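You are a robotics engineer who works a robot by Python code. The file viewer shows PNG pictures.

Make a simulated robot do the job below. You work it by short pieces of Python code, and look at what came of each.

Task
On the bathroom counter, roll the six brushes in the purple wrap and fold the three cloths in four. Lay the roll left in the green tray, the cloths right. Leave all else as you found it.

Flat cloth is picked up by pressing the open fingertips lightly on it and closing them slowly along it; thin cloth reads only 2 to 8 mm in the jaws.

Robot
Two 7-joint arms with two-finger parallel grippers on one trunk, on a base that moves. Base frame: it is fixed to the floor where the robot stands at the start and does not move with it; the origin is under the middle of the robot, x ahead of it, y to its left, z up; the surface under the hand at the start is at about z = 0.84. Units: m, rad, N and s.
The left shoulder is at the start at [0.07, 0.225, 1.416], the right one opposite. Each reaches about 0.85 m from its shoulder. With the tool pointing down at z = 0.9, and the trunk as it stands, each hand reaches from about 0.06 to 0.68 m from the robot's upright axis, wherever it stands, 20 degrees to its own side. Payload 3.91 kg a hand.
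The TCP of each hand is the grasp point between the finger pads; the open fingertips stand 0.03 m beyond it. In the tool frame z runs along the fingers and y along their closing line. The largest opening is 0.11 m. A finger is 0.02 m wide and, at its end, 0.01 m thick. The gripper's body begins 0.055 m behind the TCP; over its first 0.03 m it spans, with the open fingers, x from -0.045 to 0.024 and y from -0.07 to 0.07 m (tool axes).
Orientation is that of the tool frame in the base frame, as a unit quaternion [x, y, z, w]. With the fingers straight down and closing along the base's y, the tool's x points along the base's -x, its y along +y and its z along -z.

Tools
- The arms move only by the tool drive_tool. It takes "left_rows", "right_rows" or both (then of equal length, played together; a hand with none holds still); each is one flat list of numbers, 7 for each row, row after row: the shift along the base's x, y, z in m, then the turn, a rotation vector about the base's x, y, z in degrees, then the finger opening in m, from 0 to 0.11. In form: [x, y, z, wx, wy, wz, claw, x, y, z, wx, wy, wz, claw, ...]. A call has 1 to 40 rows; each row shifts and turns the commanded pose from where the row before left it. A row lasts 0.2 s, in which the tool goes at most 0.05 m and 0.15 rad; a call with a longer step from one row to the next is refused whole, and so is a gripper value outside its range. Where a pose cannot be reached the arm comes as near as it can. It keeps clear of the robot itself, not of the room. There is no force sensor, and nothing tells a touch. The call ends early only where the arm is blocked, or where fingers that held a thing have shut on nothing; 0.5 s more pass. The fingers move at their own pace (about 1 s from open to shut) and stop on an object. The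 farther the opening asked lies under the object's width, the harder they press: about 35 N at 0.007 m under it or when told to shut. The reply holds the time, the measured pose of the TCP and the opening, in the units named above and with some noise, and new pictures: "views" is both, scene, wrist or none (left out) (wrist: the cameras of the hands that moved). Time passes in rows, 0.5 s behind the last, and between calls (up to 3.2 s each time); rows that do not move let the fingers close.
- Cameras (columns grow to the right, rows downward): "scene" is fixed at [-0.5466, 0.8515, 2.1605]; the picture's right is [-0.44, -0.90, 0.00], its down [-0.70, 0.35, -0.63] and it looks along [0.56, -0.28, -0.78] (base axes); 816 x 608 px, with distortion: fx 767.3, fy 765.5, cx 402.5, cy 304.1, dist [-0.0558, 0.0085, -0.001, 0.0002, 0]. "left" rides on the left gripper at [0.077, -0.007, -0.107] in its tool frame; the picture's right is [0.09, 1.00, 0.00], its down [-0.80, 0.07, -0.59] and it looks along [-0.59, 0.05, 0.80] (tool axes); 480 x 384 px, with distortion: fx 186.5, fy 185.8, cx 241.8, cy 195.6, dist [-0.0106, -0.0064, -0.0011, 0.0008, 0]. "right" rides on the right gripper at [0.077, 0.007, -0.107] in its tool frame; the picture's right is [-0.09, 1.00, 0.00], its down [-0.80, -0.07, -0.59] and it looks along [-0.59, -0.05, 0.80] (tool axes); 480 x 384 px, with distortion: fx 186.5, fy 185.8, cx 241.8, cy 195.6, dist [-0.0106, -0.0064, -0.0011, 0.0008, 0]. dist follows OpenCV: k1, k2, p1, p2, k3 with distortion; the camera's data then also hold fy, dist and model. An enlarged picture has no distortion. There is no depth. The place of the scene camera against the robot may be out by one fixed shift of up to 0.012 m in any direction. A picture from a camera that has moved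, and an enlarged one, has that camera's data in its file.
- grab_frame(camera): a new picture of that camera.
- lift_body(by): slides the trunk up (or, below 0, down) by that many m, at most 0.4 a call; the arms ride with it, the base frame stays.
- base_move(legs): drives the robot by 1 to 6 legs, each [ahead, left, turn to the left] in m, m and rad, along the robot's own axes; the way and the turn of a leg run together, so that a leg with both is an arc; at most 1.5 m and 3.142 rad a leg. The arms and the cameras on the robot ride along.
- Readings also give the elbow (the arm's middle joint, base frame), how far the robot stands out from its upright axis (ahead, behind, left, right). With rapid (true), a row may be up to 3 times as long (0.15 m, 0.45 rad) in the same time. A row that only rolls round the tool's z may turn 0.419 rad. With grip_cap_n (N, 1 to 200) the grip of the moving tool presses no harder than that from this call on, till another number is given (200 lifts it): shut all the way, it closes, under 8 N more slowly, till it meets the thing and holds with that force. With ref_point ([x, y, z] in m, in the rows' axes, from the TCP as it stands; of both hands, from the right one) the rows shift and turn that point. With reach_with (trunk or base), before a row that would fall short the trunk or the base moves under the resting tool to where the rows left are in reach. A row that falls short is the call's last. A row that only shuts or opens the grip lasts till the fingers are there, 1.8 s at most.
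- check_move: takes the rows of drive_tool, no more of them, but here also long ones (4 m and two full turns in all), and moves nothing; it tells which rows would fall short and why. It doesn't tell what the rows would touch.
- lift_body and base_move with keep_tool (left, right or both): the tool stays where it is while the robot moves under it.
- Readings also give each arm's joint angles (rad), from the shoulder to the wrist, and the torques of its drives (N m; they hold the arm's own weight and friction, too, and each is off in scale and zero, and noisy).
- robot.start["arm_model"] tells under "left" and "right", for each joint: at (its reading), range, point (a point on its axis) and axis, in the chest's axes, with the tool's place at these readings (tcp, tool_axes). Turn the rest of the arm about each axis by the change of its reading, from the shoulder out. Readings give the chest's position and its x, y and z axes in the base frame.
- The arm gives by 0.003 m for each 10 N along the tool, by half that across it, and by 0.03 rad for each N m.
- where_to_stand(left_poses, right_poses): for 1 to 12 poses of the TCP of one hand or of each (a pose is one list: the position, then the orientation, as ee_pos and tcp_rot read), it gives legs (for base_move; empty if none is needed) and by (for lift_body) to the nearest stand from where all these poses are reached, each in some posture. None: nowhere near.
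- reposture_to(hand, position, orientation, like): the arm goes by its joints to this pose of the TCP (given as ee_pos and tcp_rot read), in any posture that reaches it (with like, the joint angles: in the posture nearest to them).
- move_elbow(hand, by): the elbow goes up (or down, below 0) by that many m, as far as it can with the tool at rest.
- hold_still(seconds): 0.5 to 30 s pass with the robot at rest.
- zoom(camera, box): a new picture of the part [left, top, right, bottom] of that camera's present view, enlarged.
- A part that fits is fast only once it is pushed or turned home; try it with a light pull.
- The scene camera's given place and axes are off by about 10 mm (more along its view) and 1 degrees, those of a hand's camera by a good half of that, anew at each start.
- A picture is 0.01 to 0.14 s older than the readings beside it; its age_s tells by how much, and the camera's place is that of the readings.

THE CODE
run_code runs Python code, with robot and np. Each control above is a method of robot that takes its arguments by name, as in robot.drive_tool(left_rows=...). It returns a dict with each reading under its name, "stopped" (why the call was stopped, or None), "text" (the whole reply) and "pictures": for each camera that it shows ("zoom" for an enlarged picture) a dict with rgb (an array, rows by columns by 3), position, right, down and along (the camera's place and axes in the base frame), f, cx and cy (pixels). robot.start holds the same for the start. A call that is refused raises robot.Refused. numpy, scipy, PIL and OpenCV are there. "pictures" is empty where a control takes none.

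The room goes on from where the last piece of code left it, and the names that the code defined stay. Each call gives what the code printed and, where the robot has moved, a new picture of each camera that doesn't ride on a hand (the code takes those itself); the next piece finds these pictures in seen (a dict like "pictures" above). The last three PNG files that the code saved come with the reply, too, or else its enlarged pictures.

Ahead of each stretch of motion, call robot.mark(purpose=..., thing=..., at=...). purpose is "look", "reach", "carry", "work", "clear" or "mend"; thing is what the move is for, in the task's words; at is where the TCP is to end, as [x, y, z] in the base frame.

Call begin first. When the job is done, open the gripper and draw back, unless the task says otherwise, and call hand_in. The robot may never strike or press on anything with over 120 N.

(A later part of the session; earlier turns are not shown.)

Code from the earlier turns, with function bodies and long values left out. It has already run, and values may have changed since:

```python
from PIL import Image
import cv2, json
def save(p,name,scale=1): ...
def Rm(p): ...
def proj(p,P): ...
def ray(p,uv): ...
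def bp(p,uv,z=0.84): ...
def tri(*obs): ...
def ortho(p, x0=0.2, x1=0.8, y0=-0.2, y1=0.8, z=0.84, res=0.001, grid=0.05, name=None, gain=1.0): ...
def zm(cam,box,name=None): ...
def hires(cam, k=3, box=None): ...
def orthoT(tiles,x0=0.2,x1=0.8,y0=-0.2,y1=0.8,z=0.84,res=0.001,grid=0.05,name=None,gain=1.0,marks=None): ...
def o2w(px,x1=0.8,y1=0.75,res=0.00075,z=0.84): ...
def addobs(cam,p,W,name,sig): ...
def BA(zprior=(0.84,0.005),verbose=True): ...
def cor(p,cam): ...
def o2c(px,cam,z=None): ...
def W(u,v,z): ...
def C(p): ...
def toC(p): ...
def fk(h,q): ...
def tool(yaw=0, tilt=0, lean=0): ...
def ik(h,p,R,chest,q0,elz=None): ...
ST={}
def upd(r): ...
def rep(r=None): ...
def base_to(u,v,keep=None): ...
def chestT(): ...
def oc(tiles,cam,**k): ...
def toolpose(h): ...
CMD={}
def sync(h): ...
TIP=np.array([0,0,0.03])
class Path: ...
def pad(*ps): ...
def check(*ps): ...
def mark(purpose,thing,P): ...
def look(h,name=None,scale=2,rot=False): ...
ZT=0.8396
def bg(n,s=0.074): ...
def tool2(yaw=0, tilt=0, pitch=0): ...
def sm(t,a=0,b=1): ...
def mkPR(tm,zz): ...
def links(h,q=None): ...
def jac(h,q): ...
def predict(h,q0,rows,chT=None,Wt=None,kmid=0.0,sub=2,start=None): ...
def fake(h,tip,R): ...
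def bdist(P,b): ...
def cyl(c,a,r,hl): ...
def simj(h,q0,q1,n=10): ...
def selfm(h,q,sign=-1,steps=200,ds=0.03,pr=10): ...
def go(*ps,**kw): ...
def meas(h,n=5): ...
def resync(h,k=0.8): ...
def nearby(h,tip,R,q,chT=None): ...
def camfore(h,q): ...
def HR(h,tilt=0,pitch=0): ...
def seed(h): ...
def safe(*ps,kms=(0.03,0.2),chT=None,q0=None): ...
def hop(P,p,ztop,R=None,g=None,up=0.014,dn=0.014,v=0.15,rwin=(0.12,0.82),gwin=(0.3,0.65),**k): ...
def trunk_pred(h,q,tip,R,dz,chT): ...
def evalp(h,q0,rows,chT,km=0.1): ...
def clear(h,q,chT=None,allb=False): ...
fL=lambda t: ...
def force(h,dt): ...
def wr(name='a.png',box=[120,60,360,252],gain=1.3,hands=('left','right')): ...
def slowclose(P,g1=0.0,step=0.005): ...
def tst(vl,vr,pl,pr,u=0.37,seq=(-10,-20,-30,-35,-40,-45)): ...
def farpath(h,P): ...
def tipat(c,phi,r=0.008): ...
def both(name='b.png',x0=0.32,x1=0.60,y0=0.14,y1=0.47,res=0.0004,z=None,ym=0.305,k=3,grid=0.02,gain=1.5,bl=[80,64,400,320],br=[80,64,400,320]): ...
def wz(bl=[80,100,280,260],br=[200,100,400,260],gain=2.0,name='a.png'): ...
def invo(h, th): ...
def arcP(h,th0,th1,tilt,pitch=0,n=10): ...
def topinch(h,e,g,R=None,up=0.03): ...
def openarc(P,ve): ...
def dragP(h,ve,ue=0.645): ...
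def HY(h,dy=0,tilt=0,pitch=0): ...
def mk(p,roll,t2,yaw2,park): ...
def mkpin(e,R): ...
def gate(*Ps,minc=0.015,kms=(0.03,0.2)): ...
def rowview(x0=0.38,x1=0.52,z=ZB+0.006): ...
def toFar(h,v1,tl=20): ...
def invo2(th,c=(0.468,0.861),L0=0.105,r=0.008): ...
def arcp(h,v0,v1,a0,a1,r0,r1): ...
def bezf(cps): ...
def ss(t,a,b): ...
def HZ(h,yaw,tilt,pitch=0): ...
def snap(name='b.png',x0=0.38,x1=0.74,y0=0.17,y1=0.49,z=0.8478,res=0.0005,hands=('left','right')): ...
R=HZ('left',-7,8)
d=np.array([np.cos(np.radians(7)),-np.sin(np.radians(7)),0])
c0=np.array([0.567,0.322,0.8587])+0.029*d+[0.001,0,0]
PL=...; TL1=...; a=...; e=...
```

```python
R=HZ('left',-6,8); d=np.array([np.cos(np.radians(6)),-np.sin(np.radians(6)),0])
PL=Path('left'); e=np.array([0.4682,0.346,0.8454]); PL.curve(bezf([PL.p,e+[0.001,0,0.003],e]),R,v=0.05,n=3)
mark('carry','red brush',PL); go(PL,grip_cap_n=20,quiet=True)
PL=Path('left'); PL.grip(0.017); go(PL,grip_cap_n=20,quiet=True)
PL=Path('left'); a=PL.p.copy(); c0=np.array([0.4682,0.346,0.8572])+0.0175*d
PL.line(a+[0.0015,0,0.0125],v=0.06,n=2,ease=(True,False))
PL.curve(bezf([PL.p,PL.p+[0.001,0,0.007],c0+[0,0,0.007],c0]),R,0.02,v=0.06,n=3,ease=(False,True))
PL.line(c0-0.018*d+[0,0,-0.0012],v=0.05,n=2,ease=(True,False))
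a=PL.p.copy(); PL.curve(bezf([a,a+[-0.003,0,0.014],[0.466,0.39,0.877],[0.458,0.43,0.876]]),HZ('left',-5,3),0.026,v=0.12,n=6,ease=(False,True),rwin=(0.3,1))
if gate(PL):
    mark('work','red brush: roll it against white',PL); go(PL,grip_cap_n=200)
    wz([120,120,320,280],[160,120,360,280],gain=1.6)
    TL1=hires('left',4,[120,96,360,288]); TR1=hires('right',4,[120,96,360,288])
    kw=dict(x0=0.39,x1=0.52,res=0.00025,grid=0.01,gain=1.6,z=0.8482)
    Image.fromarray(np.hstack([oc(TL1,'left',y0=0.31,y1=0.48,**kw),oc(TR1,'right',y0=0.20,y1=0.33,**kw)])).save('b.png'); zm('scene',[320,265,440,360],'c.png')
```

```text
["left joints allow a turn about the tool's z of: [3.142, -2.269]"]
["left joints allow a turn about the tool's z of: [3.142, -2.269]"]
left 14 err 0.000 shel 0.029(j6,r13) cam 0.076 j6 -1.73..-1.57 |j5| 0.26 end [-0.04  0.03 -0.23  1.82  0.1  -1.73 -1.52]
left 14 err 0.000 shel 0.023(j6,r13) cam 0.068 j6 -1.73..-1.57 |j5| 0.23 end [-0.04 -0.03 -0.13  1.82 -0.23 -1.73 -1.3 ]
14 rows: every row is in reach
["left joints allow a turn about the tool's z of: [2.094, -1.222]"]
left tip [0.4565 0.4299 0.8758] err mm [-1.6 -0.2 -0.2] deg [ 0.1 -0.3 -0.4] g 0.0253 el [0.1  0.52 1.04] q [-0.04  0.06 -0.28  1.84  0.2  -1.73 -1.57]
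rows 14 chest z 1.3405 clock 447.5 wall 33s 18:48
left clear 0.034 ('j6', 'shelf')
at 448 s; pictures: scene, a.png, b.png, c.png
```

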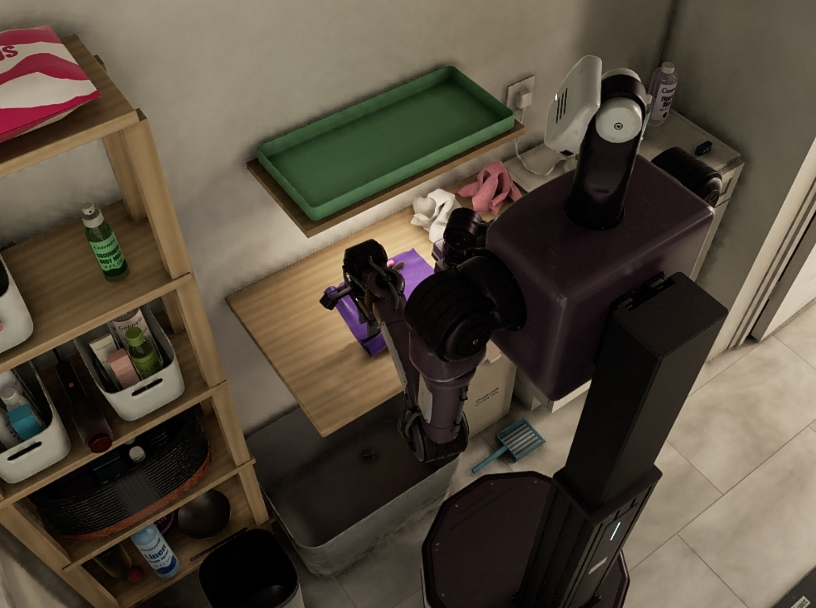

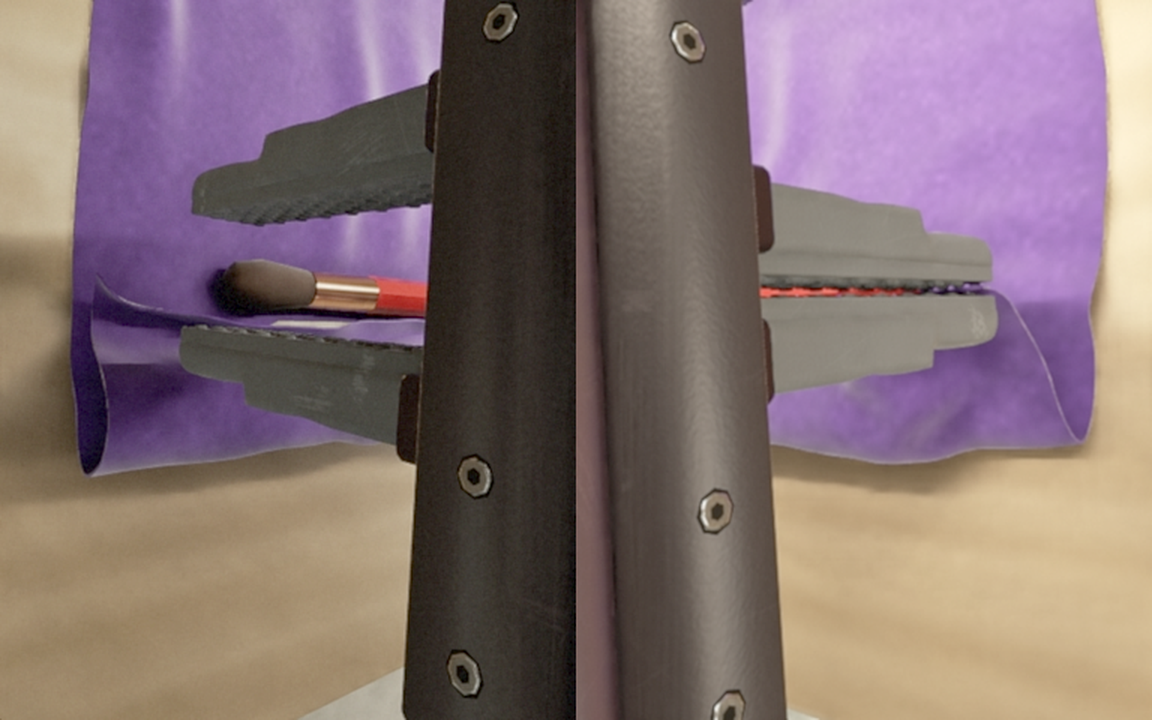

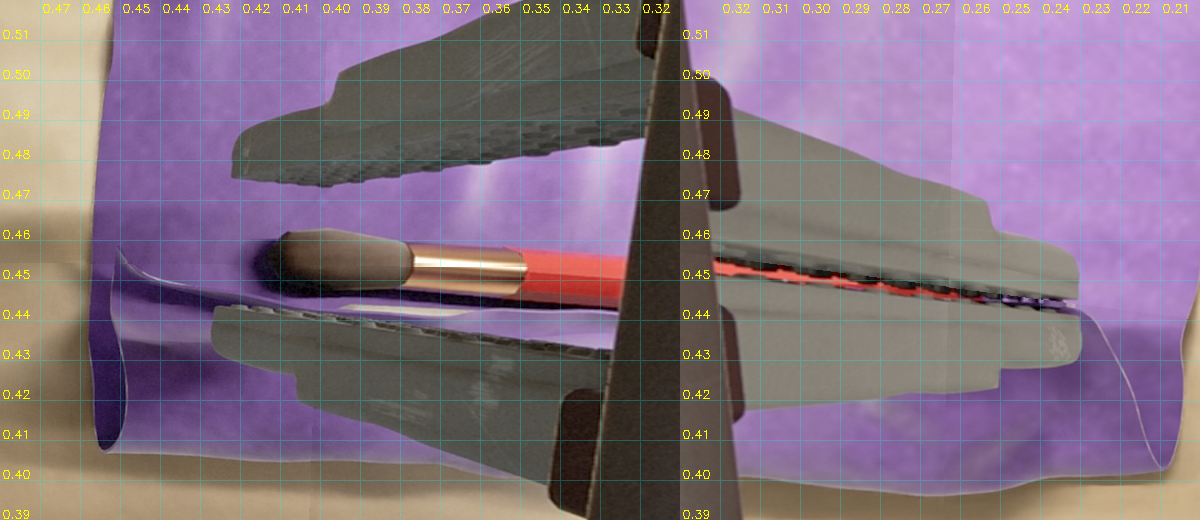

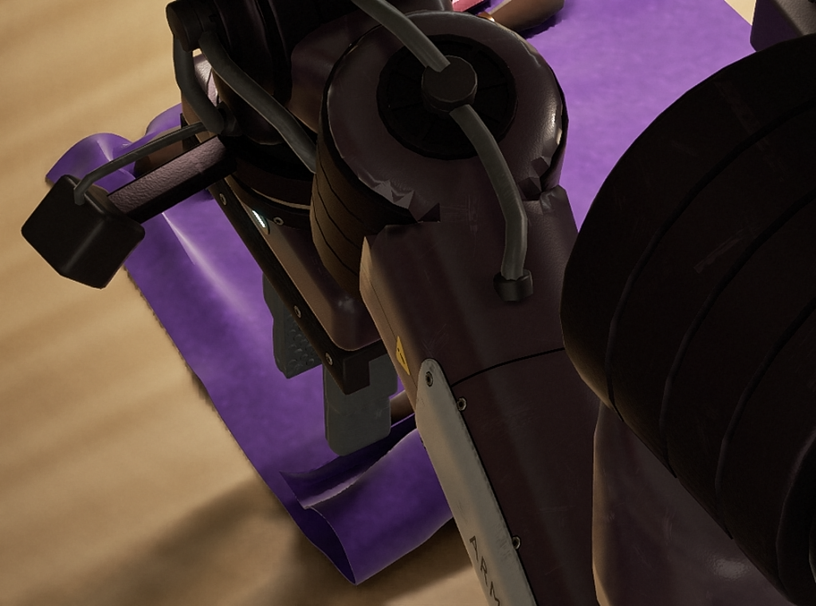

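```python
PL=Path('left'); a=PL.p.copy(); e=np.array([0.4535,0.4375,0.8475])
PL.curve(bezf([a,e+[0,0,0.02],e]),HZ('left',-8,2),0.021,v=0.06,n=4,gwin=(0,0.3))
if gate(PL):
    mark('reach','purple wrap: left corner of the inner flap',PL); go(PL,grip_cap_n=200)
    p=zm('left',[110,120,270,248]); im=np.rot90(p['rgb'],1); Image.fromarray((255*(im/255.)**(1/2.0)).astype(np.uint8)).resize((768,960),Image.LANCZOS).save('a.png'); zm('scene',[330,290,410,355],'c.png')
```

```text
left 4 err 0.000 shel 0.034(j6,r1) cam 0.079 j6 -1.72..-1.67 |j5| 0.18 end [-0.05  0.03 -0.21  1.76  0.14 -1.67 -1.63]
left 4 err 0.000 shel 0.034(j6,r1) cam 0.078 j6 -1.72..-1.67 |j5| 0.15 end [-0.06  0.01 -0.18  1.76  0.01 -1.67 -1.53]
4 rows: every row is in reach
["left joints allow a turn about the tool's z of: [2.269, -1.396]"]
left tip [0.4528 0.4375 0.8475] err mm [-1.   0.1  0. ] deg [-0.2 -0.4 -0. ] g 0.0213 el [0.09 0.51 1.04] q [-0.07  0.03 -0.23  1.78  0.16 -1.66 -1.63]
rows 4 chest z 1.3405 clock 449.1 wall 10s 18:50
left clear 0.056 ('j6', 'shelf')
at 449 s; pictures: scene, a.png, c.png
```

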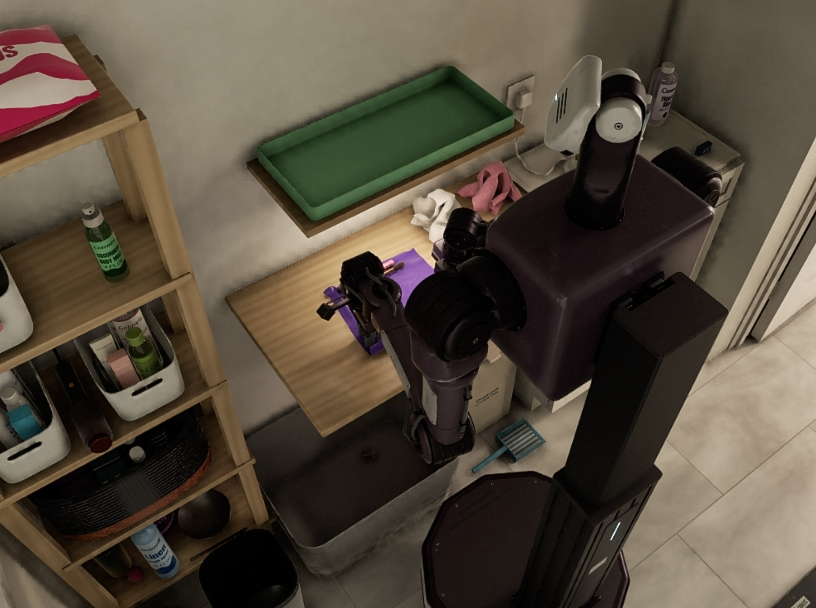

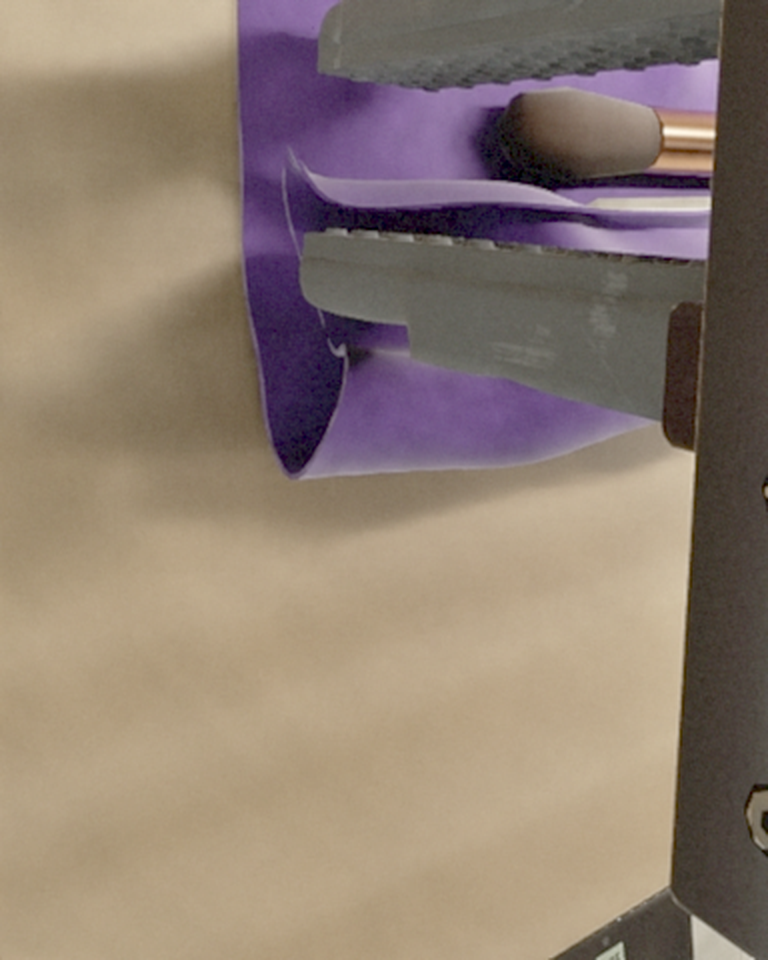

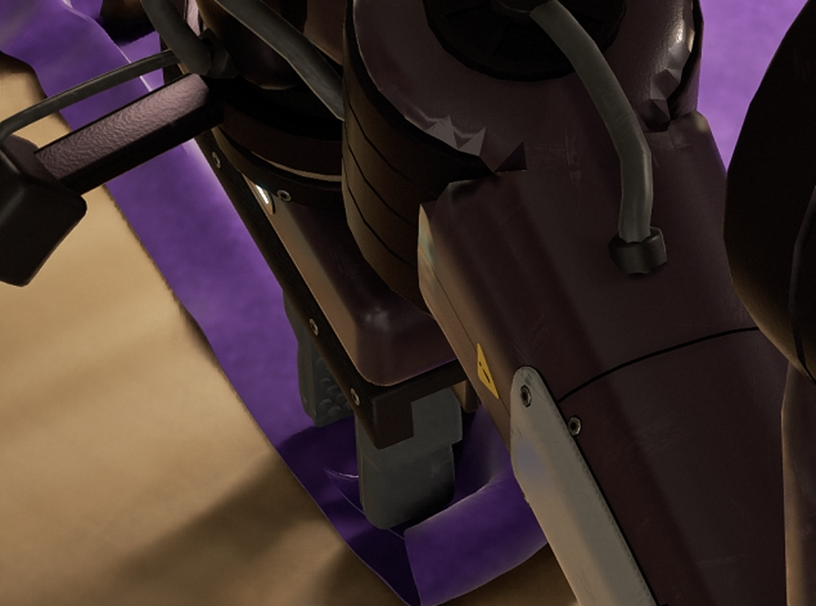

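```python
PL=Path('left'); PL.grip(0.0); mark('reach','purple wrap: left corner of the inner flap',PL); go(PL,grip_cap_n=20)
if ST['left_grip_width']>0.001:
    PL=Path('left'); PR=Path('right')
    a=PL.p.copy(); PL.curve(bezf([a,a+[-0.002,0,0.024],[0.462,0.439,0.872],[0.473,0.440,0.8635]]),HZ('left',-4,0),v=0.06,n=7)
    a=PR.p.copy(); PR.curve(bezf([a,a+[0.001,0,0],[0.448,0.225,0.872],[0.461,0.224,0.8635]]),HZ('right',-4,0),v=0.06,n=7)
    if gate(PL,PR):
        mark('work','purple wrap: first turn over the brushes',PL); go(PL,PR,grip_cap_n=20)
        wz([100,110,320,286],[160,110,380,286],gain=1.7)
        TL1=hires('left',4,[0,96,360,288]); TR1=hires('right',4,[120,96,480,288])
        kw=dict(x0=0.38,x1=0.51,res=0.00025,grid=0.01,gain=1.6,z=0.8482)
        Image.fromarray(np.hstack([oc(TL1,'left',y0=0.32,y1=0.48,**kw),oc(TR1,'right',y0=0.19,y1=0.34,**kw)])).save('b.png'); zm('scene',[320,265,440,360],'c.png')
```

```text
["left joints allow a turn about the tool's z of: [2.269, -1.396]"]
left tip [0.4526 0.4364 0.8477] err mm [-1.  -1.1  0.2] deg [ 0.1 -0.2 -0. ] g 0.0018 el [0.09 0.51 1.04] q [-0.06  0.04 -0.24  1.78  0.16 -1.67 -1.62]
rows 1 chest z 1.3405 clock 451.2 wall 15s 18:51
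left clear 0.055 ('j6', 'shelf')
left 7 err 0.000 shel 0.028(j6,r6) cam 0.078 j6 -1.75..-1.68 |j5| 0.15 end [ 0.04  0.01 -0.2   1.71  0.13 -1.74 -1.57]
left 7 err 0.000 shel 0.026(j6,r6) cam 0.074 j6 -1.75..-1.68 |j5| 0.11 end [ 0.03 -0.02 -0.14  1.71 -0.05 -1.74 -1.44]
right 7 err 0.000 shel 0.026(j6,r6) cam 0.056 j6 -1.74..-1.67 |j5| 0.17 end [ 0.09 -0.06 -0.38  1.62 -0.17 -1.74 -0.95]
right 7 err 0.000 shel 0.025(j6,r6) cam 0.055 j6 -1.74..-1.67 |j5| 0.19 end [ 0.09 -0.07 -0.38  1.62 -0.19 -1.74 -0.94]
7 rows: every row is in reach
["left joints allow a turn about the tool's z of: [2.094, -1.222]", "right joints allow a turn about the tool's z of: [0.524, -1.396]"]
left tip [0.472  0.4393 0.8634] err mm [-1.1 -0.6 -0.1] deg [-0.2 -0.3 -0.2] g 0.0018 el [0.12 0.51 1.04] q [ 0.03  0.04 -0.25  1.73  0.26 -1.74 -1.65]
right tip [0.4621 0.2249 0.8636] err mm [1.  0.8 0.1] deg [ 0.2 -0.1  0.1] g 0.002 el [0.13 0.08 1.04] q [ 0.08 -0.06 -0.37  1.64 -0.17 -1.74 -0.96]
rows 7 chest z 1.3407 clock 452.9 wall 11s 18:51
left clear 0.030 ('j6', 'shelf')
right clear 0.026 ('j6', 'shelf')
at 453 s; pictures: scene, a.png, b.png, c.png
```

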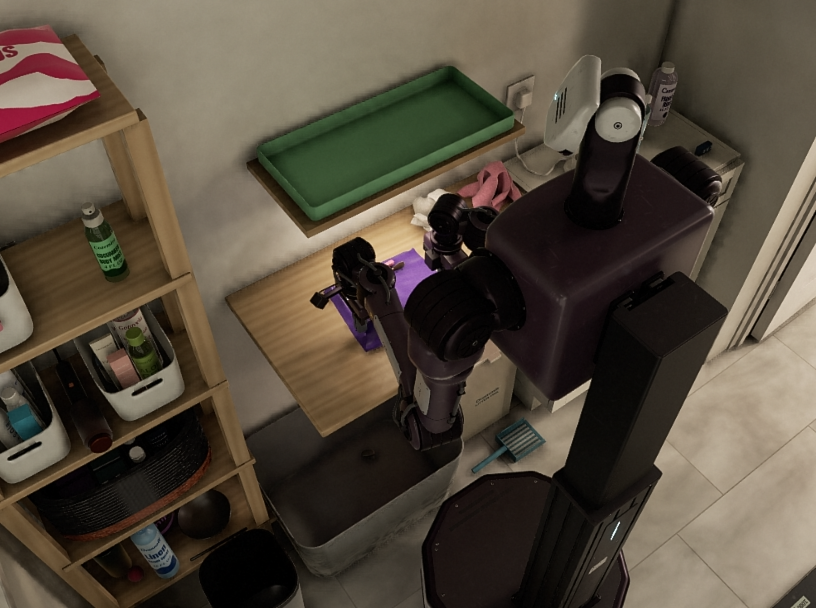

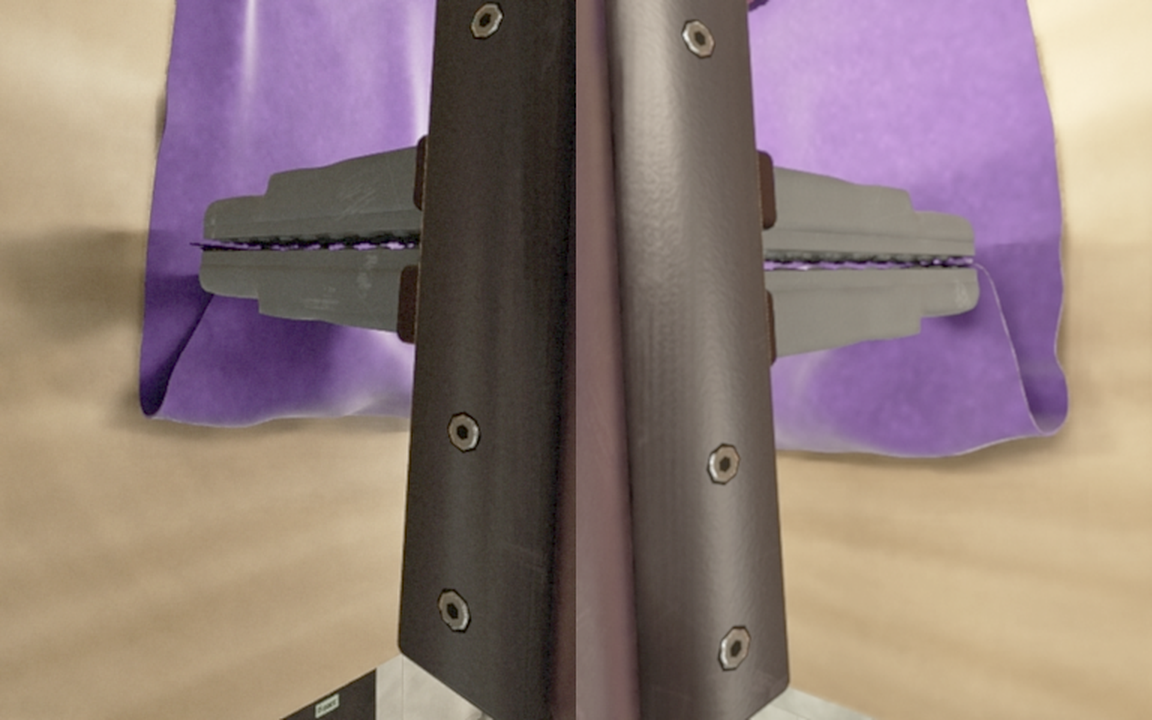

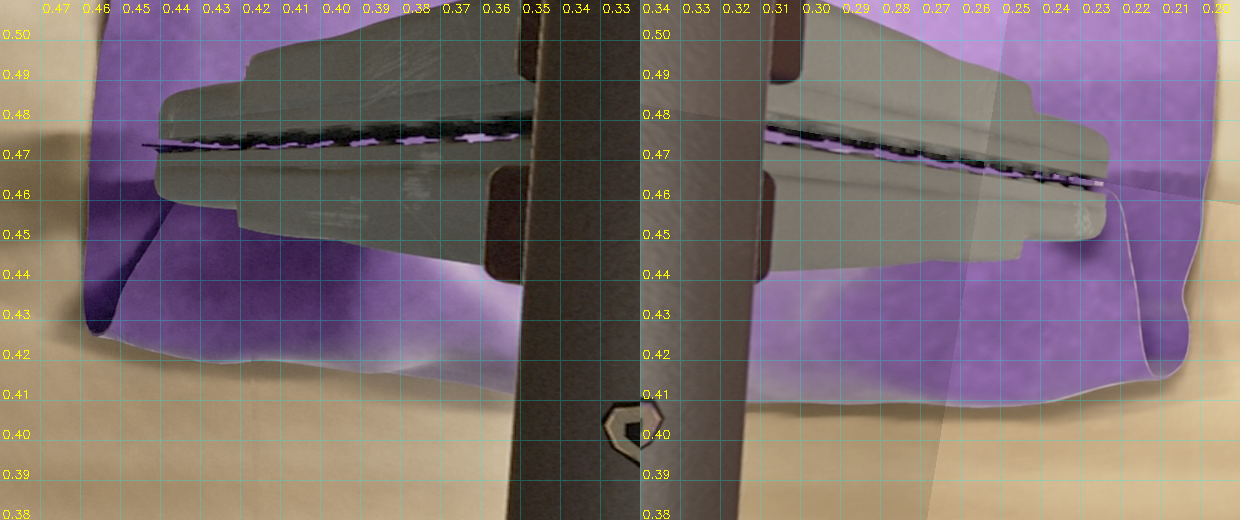

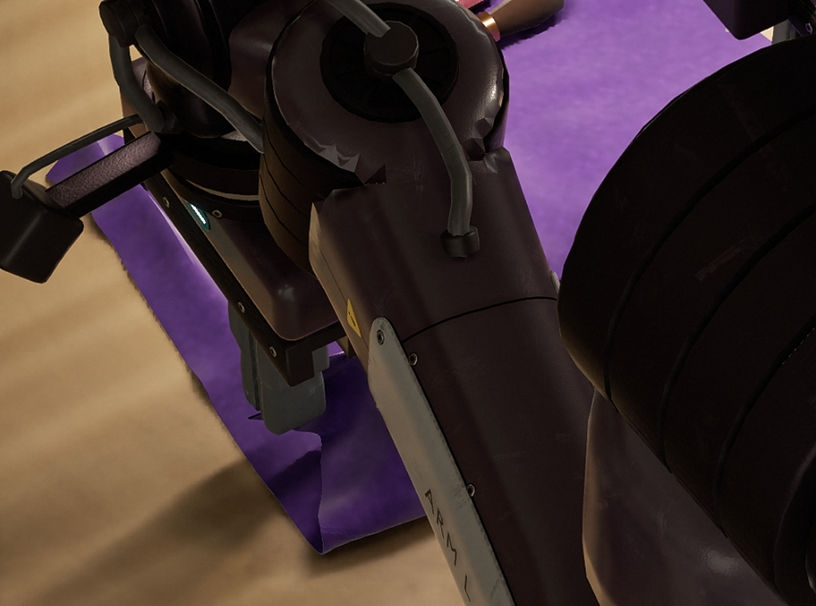

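```python
PL=Path('left'); PR=Path('right')
PL.line([0.475,0.440,0.855],v=0.05,n=2); PR.line([0.463,0.224,0.855],v=0.05,n=2)
for P in (PL,PR): P.hold(1,g=0.012); P.hold(1)
a=PL.p.copy(); PL.curve(bezf([a,a+[0.002,0.002,0.02],[0.485,0.425,0.878],[0.50,0.40,0.878]]),HZ('left',-2,14),0.04,v=0.10,n=6,rwin=(0.2,1),gwin=(0.4,1))
a=PR.p.copy(); PR.curve(bezf([a,a+[0.0,-0.002,0.02],[0.458,0.218,0.878],[0.455,0.215,0.882]]),HZ('right',-4,6),0.075,v=0.10,n=6,rwin=(0.2,1),gwin=(0.4,1))
if gate(PL,PR):
    mark('clear','purple wrap: inner flap',PL); go(PL,PR,grip_cap_n=200)
    wz([60,100,320,308],[140,100,400,308],gain=1.7)
    TL1=hires('left',4,[0,96,360,288]); TR1=hires('right',4,[120,96,480,288])
    kw=dict(x0=0.38,x1=0.51,res=0.00025,grid=0.01,gain=1.6,z=0.856)
    Image.fromarray(np.hstack([oc(TL1,'left',y0=0.32,y1=0.48,**kw),oc(TR1,'right',y0=0.19,y1=0.34,**kw)])).save('b.png'); SC1=zm('scene',[320,265,440,360],'c.png')
```

```text
left 10 err 0.000 shel 0.024(j6,r6) cam 0.079 j6 -1.73..-1.53 |j5| 0.25 end [ 0.01  0.07 -0.37  1.78  0.24 -1.53 -1.46]
left 10 err 0.000 shel 0.021(j6,r7) cam 0.073 j6 -1.73..-1.53 |j5| 0.21 end [ 0.    0.07 -0.3   1.79 -0.07 -1.53 -1.21]
right 10 err 0.000 shel 0.018(j6,r8) cam 0.055 j6 -1.74..-1.70 |j5| 0.18 end [ 0.03  0.02 -0.43  1.77 -0.17 -1.7  -0.9 ]
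right 10 err 0.000 shel 0.018(j6,r8) cam 0.055 j6 -1.74..-1.70 |j5| 0.20 end [ 0.03  0.01 -0.43  1.77 -0.19 -1.7  -0.89]
10 rows: every row is in reach
["left joints allow a turn about the tool's z of: [2.967, -5.585]", "right joints allow a turn about the tool's z of: [0.524, -2.094]"]
left tip [0.4993 0.3996 0.8782] err mm [-0.8 -0.5  0.2] deg [ 0.2 -0.3 -0.2] g 0.0396 el [0.11 0.53 1.04] q [ 0.01  0.09 -0.41  1.8   0.31 -1.53 -1.5 ]
right tip [0.4552 0.2155 0.8822] err mm [0.2 0.4 0.2] deg [ 0.3 -0.   0.1] g 0.0748 el [0.11 0.06 1.04] q [ 0.02  0.02 -0.42  1.79 -0.18 -1.7  -0.91]
rows 10 chest z 1.3407 clock 455.7 wall 25s 18:52
left clear 0.034 ('j6', 'shelf')
right clear 0.026 ('j6', 'shelf')
at 456 s; pictures: scene, a.png, b.png, c.png
```

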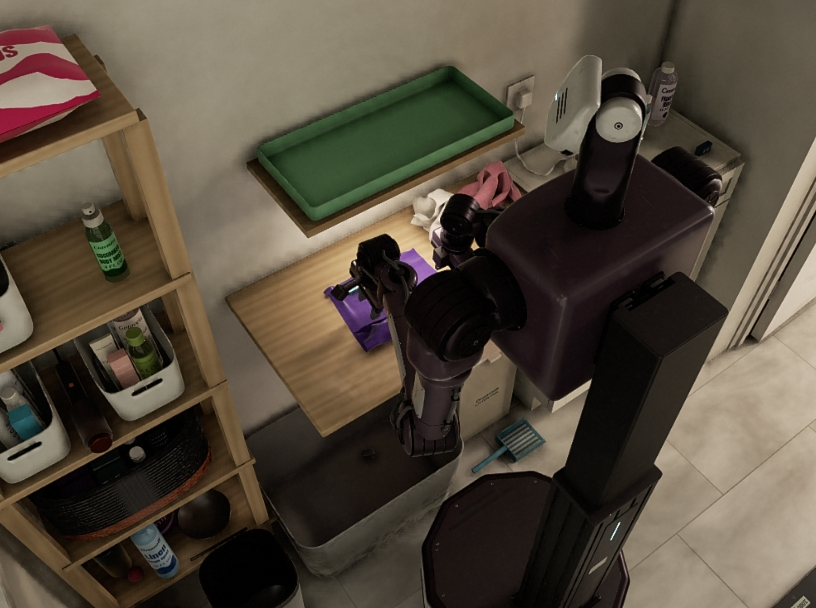

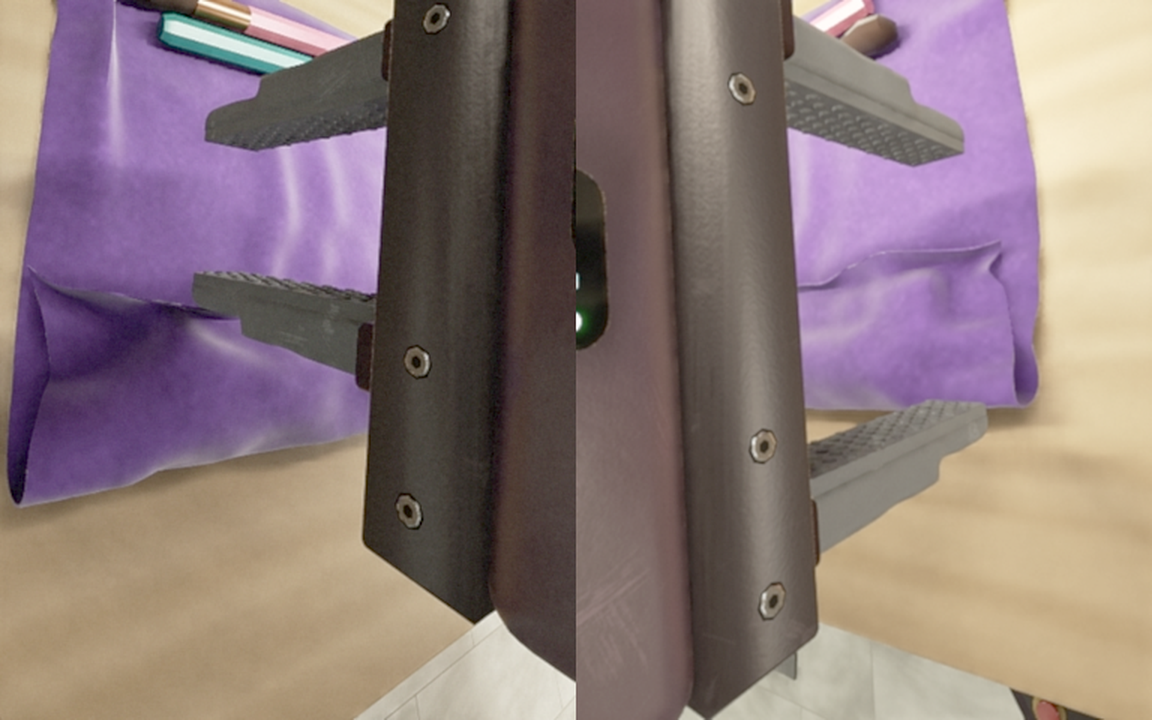

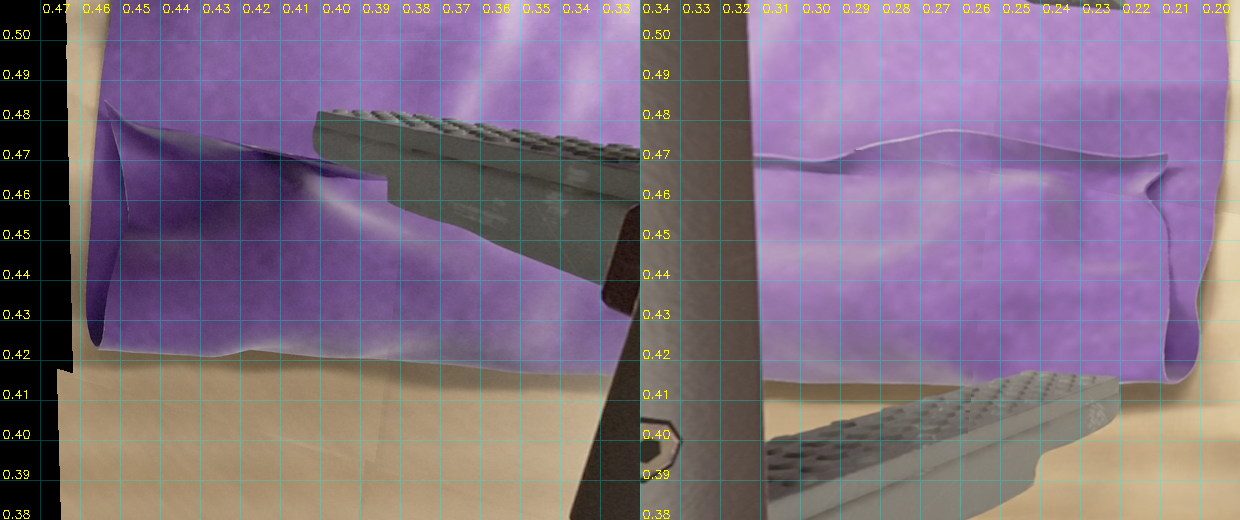

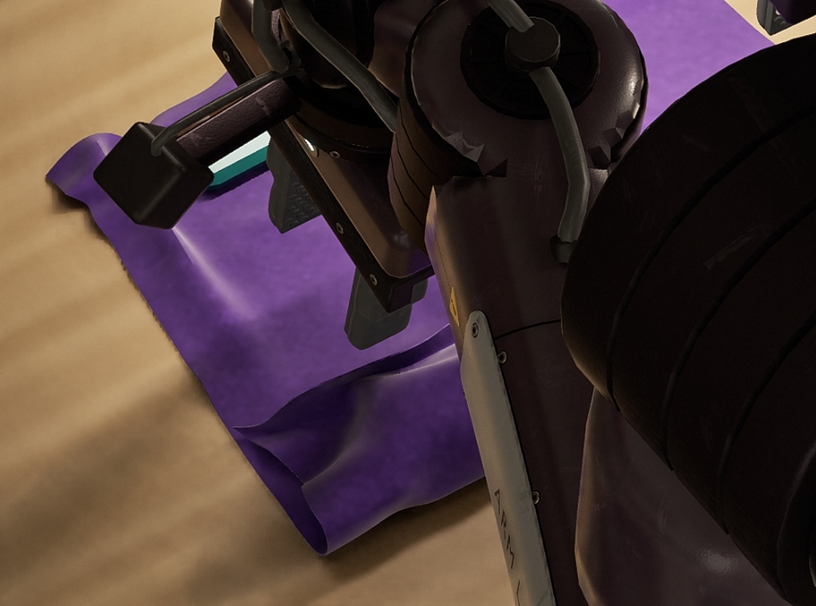

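```python
TA=hires('left',5,[0,115,384,307])
PL=Path('left'); a=PL.p.copy(); R=HZ('left',-1,9); e=np.array([0.600,0.335,0.866])
PL.curve(bezf([a,[0.53,0.385,0.870],[0.58,0.345,0.866],e]),R,0.042,v=0.12,n=6,fR=lambda t:HZ('left',-2+t,14+5*np.sin(np.pi*t)-0*t))
print(gate(PL))
P2=Path('left'); e=np.array([0.555,0.362,0.868]); P2.curve(bezf([a,[0.52,0.39,0.872],e]),HZ('left',-1,14),0.042,v=0.12,n=4)
if gate(P2):
    mark('reach','teal brush',P2); go(P2,grip_cap_n=200)
    TB=hires('left',4,[0,96,360,384])
    def sweep(T1,T2,cam1,cam2,x0,x1,y0,y1,zs,res=0.0004,win=15):
        out=[]
        for z in zs:
            ims=[]
            for T,cm in ((T1,cam1),(T2,cam2)):
                im=oc(T,cm,x0=x0,x1=x1,y0=y0,y1=y1,z=z,res=res,grid=0).astype(np.float32)
                g=np.log(im.mean(2)+5); g=cv2.GaussianBlur(g,(0,0),1.6)-cv2.GaussianBlur(g,(0,0),7); g=np.clip(g,-0.03,0.03); ims.append(g)
            a_,b_=ims; f=lambda x:cv2.GaussianBlur(x,(0,0),win*1.4,sigmaY=win*0.6)
            out.append(f(a_*b_)/np.sqrt(f(a_*a_)*f(b_*b_)+1e-12))
        return np.array(out)
    zs=np.arange(0.838,0.88,0.001); S=sweep(TA,TB,'left','left',0.40,0.50,0.31,0.45,zs)
    H=zs[S.argmax(0)]-ZT; Cf=S.max(0)
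    for u in np.arange(0.49,0.41,-0.005):
        i=int((0.50-u)/0.0004); print('%.3f'%u,' '.join('%3.0f(%.1f)'%(H[i,int((0.45-v)/0.0004)]*1000,Cf[i,int((0.45-v)/0.0004)]) for v in (0.43,0.415,0.40,0.385,0.37,0.355,0.34,0.325)))
    kw=dict(x0=0.39,x1=0.63,y0=0.28,y1=0.46,res=0.0003,grid=0.01,gain=1.6,z=0.8482)
    Image.fromarray(np.hstack([oc(TA,'left',**kw),oc(TB,'left',**kw)])).save('b.png'); SC1=zm('scene',[330,265,450,360],'c.png')
```

```text
left 7 err 0.000 shel 0.024(j5,r7) cam 0.080 j6 -1.50..-1.39 |j5| 0.29 end [ 0.36 -0.09 -0.41  1.28  0.22 -1.42 -1.38]
left 7 err 0.000 shel 0.021(j5,r7) cam 0.074 j6 -1.50..-1.40 |j5| 0.24 end [ 0.38 -0.05 -0.4   1.29 -0.1  -1.43 -1.08]
7 rows: every row is in reach
True
left 5 err 0.000 shel 0.024(j6,r3) cam 0.080 j6 -1.52..-1.48 |j5| 0.29 end [ 0.2  -0.01 -0.42  1.52  0.25 -1.48 -1.42]
left 5 err 0.000 shel 0.022(j6,r3) cam 0.075 j6 -1.52..-1.48 |j5| 0.23 end [ 0.2   0.01 -0.39  1.52  0.02 -1.48 -1.21]
5 rows: every row is in reach
["left joints allow a turn about the tool's z of: [4.363, -1.222]"]
left tip [0.5543 0.3612 0.8685] err mm [-0.9 -0.8  0.5] deg [ 0.  -0.3 -0.2] g 0.0427 el [0.17 0.5  1.05] q [ 0.2  -0.   -0.44  1.54  0.3  -1.48 -1.44]
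rows 5 chest z 1.3407 clock 457.3 wall 2s 18:53
left clear 0.023 ('j6', 'shelf')
0.490  -1(-0.1)  40(0.2)  -1(0.6)   0(0.5)   2(0.6)   3(0.8)   1(0.7)   1(0.9)
0.485  40(0.2)  40(0.4)   0(0.5)  10(0.5)  33(0.5)  29(0.5)  23(0.6)   2(0.6)
0.480  40(0.2)  37(0.4)  38(0.5)   9(0.5)  32(0.5)  29(0.5)  25(0.5)  19(0.4)
0.475  -2(0.1)  22(0.4)  36(0.3)   7(0.3)  30(0.2)  26(0.4)  22(0.5)  18(0.5)
0.470  22(0.2)  21(0.3)   8(0.2)  16(0.2)  40(0.1)  24(0.4)  20(0.5)  17(0.6)
0.465  40(0.3)  -2(0.2)  18(0.3)  15(0.3)  14(0.3)  40(0.4)  20(0.4)  16(0.6)
0.460  40(0.4)  21(0.2)  21(0.4)  31(0.3)  30(0.3)  40(0.3)   2(0.2)  15(0.3)
0.455  25(0.3)  26(0.4)  23(0.5)  29(0.2)  31(0.2)   1(0.2)   7(0.1)  -2(0.2)
0.450  24(0.1)  27(0.5)  24(0.4)  24(0.1)  31(0.2)  28(0.2)   4(0.2)   4(0.1)
0.445  -2(0.0)  28(0.4)  32(0.4)  33(0.5)  31(0.3)  28(0.1)   3(0.4)   2(0.4)
0.440   4(0.3)  29(0.4)  31(0.6)  32(0.7)  31(0.5)  29(0.2)   2(0.2)  -1(0.5)
0.435   5(0.1)  28(0.2)  29(0.4)  30(0.4)  33(0.5)  29(0.5)  13(0.3)  -1(0.3)
0.430  24(0.2)  24(0.3)  24(0.4)  24(0.3)  34(0.3)  28(0.6)  13(0.4)  -1(0.3)
0.425  21(0.2)  22(0.4)  22(0.6)  21(0.4)  14(0.3)  14(0.4)  11(0.4)  -1(0.2)
0.420   3(0.0)  27(0.2)  21(0.4)  21(0.3)  13(0.3)  13(0.4)  13(0.3)  39(0.0)
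0.415  21(0.0)  36(0.3)   0(0.5)  32(0.4)  31(0.4)  30(0.5)  12(0.2)  10(0.1)
0.410  18(0.2)  -2(0.4)  -2(0.7)  -2(0.5)  28(0.4)  28(0.4)   9(0.3)   8(0.3)
at 457 s; pictures: scene, b.png, c.png
```

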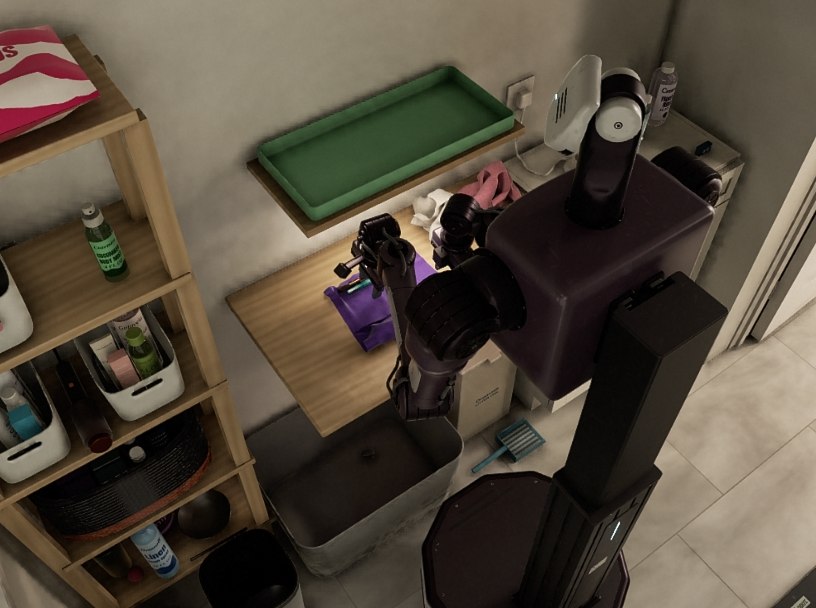

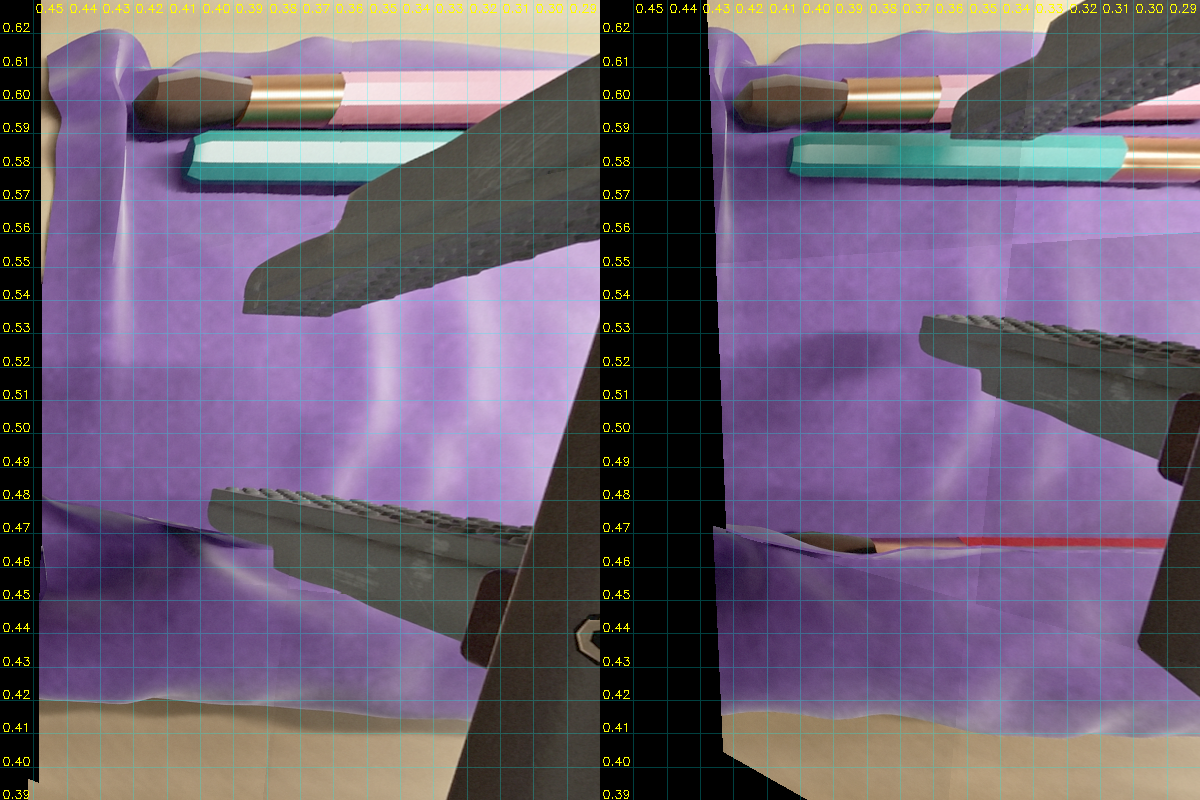

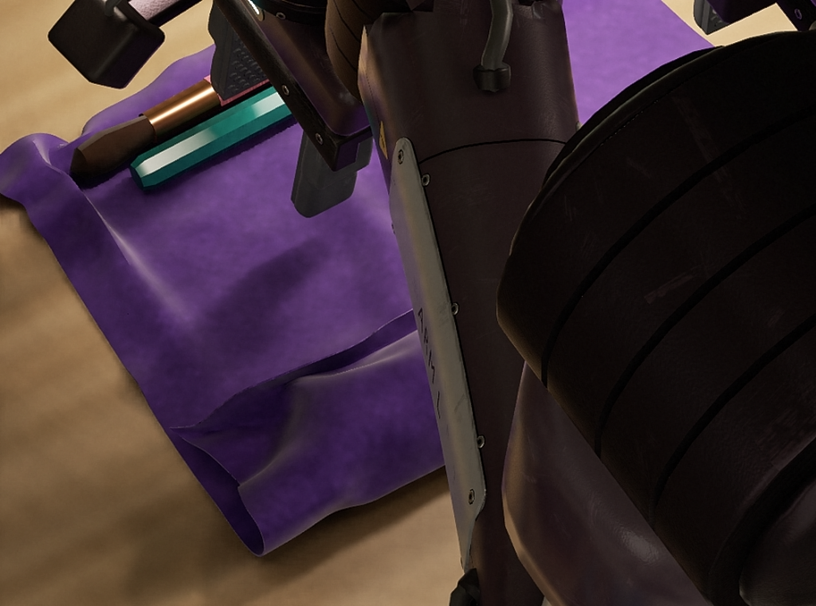

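```python
PL=Path('left'); a=PL.p.copy(); R=HZ('left',0,8); d=np.array([1.,0,0])
c0=np.array([0.583,0.335,0.8587])+0.029*d+[0.001,0,0]
PL.curve(bezf([a,[0.59,0.345,0.866],c0+[0,0,0.008],c0]),R,0.042,v=0.10,n=5,rwin=(0.4,1))
PL.line(c0-0.020*d+[0,0,-0.0013],v=0.05,n=2,ease=(True,False))
PL.line(c0-0.032*d+[0,-0.002,0.004],HZ('left',0,10),v=0.06,n=1,ease=False)
PL.line([0.570,0.328,0.8645],HZ('left',0,11),0.03,v=0.06,n=1,ease=False)
if gate(PL):
    mark('mend','teal brush: roll it clear of pink',PL); go(PL,grip_cap_n=200)
    TC=hires('left',4,[0,96,360,384]); TR=hires('right',5,[96,115,384,269])
    kw=dict(x0=0.39,x1=0.63,y0=0.22,y1=0.42,res=0.0003,grid=0.01,gain=1.6,z=0.8482)
    Image.fromarray(np.hstack([oc(TC,'left',**kw),oc(TR,'right',**kw)])).save('b.png')
    for T1,nm in ((TB,'B'),(TC,'C')):
        S=sweep(T1,TR,'left','right',0.40,0.50,0.24,0.34,zs,win=11); H=zs[S.argmax(0)]-ZT; Cf=S.max(0); print(nm)
        for u in np.arange(0.485,0.41,-0.005):
            i=int((0.50-u)/0.0004); print('%.3f'%u,' '.join('%3.0f(%.1f)'%(H[i,int((0.34-v)/0.0004)]*1000,Cf[i,int((0.34-v)/0.0004)]) for v in (0.315,0.305,0.295,0.285,0.275,0.265)))
```

```text
left 12 err 0.000 shel 0.023(j5,r4) cam 0.077 j6 -1.50..-1.44 |j5| 0.28 end [ 0.31 -0.07 -0.44  1.36  0.17 -1.5  -1.29]
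left 12 err 0.000 shel 0.020(j5,r12) cam 0.066 j6 -1.50..-1.45 |j5| 0.27 end [ 0.33 -0.04 -0.39  1.36 -0.27 -1.5  -0.9 ]
12 rows: every row is in reach
["left joints allow a turn about the tool's z of: [4.363, -0.524]"]
left tip [0.5692 0.3264 0.8644] err mm [-0.7 -1.5 -0. ] deg [-0.1  0.1 -0.1] g 0.0297 el [0.2  0.47 1.06] q [ 0.31 -0.08 -0.47  1.37  0.29 -1.5  -1.37]
rows 12 chest z 1.3407 clock 460.1 wall 30s 18:55
left clear 0.024 ('j6', 'shelf')
B
0.485  13(0.3)  34(0.4)  34(0.6)  34(0.4)  25(0.4)  16(0.6)
0.480  13(0.5)  13(0.4)  33(0.7)  33(0.4)  25(0.3)  29(0.4)
0.475  30(0.2)  27(0.4)  33(0.6)  33(0.5)  13(0.4)  29(0.3)
0.470   0(0.6)   0(0.5)   1(0.6)  -1(0.4)  -2(0.3)   5(0.3)
0.465  31(0.3)  26(0.4)  31(0.5)   0(0.3)  19(0.3)  -1(0.4)
0.460  25(0.3)  17(0.5)  30(0.5)   6(0.4)   5(0.3)  40(0.3)
0.455  29(0.4)  17(0.6)  17(0.4)   8(0.4)  -2(0.3)  40(0.4)
0.450   8(0.5)  28(0.4)   1(0.5)  34(0.4)  21(0.2)  24(0.4)
0.445  10(0.5)  10(0.4)   0(0.4)   1(0.4)  21(0.4)  35(0.3)
0.440  35(0.3)  27(0.3)   6(0.3)  13(0.3)  28(0.3)  19(0.3)
0.435  40(0.4)  17(0.3)  30(0.3)  13(0.1)   4(0.1)  19(0.3)
0.430  39(0.5)  39(0.4)  21(0.5)   0(0.3)   0(0.3)   7(0.3)
0.425  11(0.3)  23(0.4)  23(0.6)  -1(0.5)  -1(0.6)  36(0.2)
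0.420  35(0.6)  22(0.3)  23(0.5)  16(0.5)  -1(0.6)  -2(0.2)
0.415  34(0.6)  36(0.5)   8(0.3)   5(0.2)  37(0.5)  37(0.4)
0.410  14(0.1)  -2(0.4)   8(0.6)  38(0.6)  37(0.7)  37(0.3)
C
0.485   2(0.4)  14(0.5)   1(0.6)  23(0.5)  25(0.5)  15(0.4)
0.480   8(0.2)  13(0.5)  13(0.7)  14(0.6)  15(0.6)  16(0.4)
0.475  11(0.3)  11(0.7)  12(0.6)  14(0.6)  15(0.6)  16(0.5)
0.470  -2(0.6)  -2(0.5)  15(0.6)  15(0.7)  15(0.4)  15(0.3)
0.465  34(0.2)  14(0.6)  14(0.8)  15(0.8)  15(0.6)  15(0.3)
0.460  13(0.5)  19(0.3)  13(0.4)  14(0.5)  15(0.4)  39(0.4)
0.455  13(0.4)  34(0.4)  40(0.4)  40(0.3)  14(0.3)   3(0.3)
0.450   7(0.4)  28(0.4)  33(0.3)   3(0.3)  25(0.2)   2(0.3)
0.445   7(0.3)  28(0.4)  28(0.3)  32(0.3)  30(0.4)  30(0.3)
0.440   6(0.3)  33(0.2)  38(0.4)  30(0.6)  30(0.7)  30(0.5)
0.435  12(0.5)  21(0.4)  36(0.3)  31(0.3)  30(0.5)   3(0.4)
0.430  19(0.3)   2(0.3)   3(0.3)  26(0.4)  26(0.4)  28(0.5)
0.425  40(0.5)  40(0.3)  24(0.4)  24(0.6)  22(0.5)  21(0.1)
0.420  25(0.4)  26(0.5)  19(0.4)  23(0.6)  20(0.5)  36(0.5)
0.415  28(0.4)  18(0.5)  17(0.6)  39(0.4)  40(0.5)  20(0.5)
0.410  38(0.5)  -2(0.6)  21(0.7)  22(0.6)  39(0.5)   3(0.5)
at 460 s; pictures: scene, b.png
```

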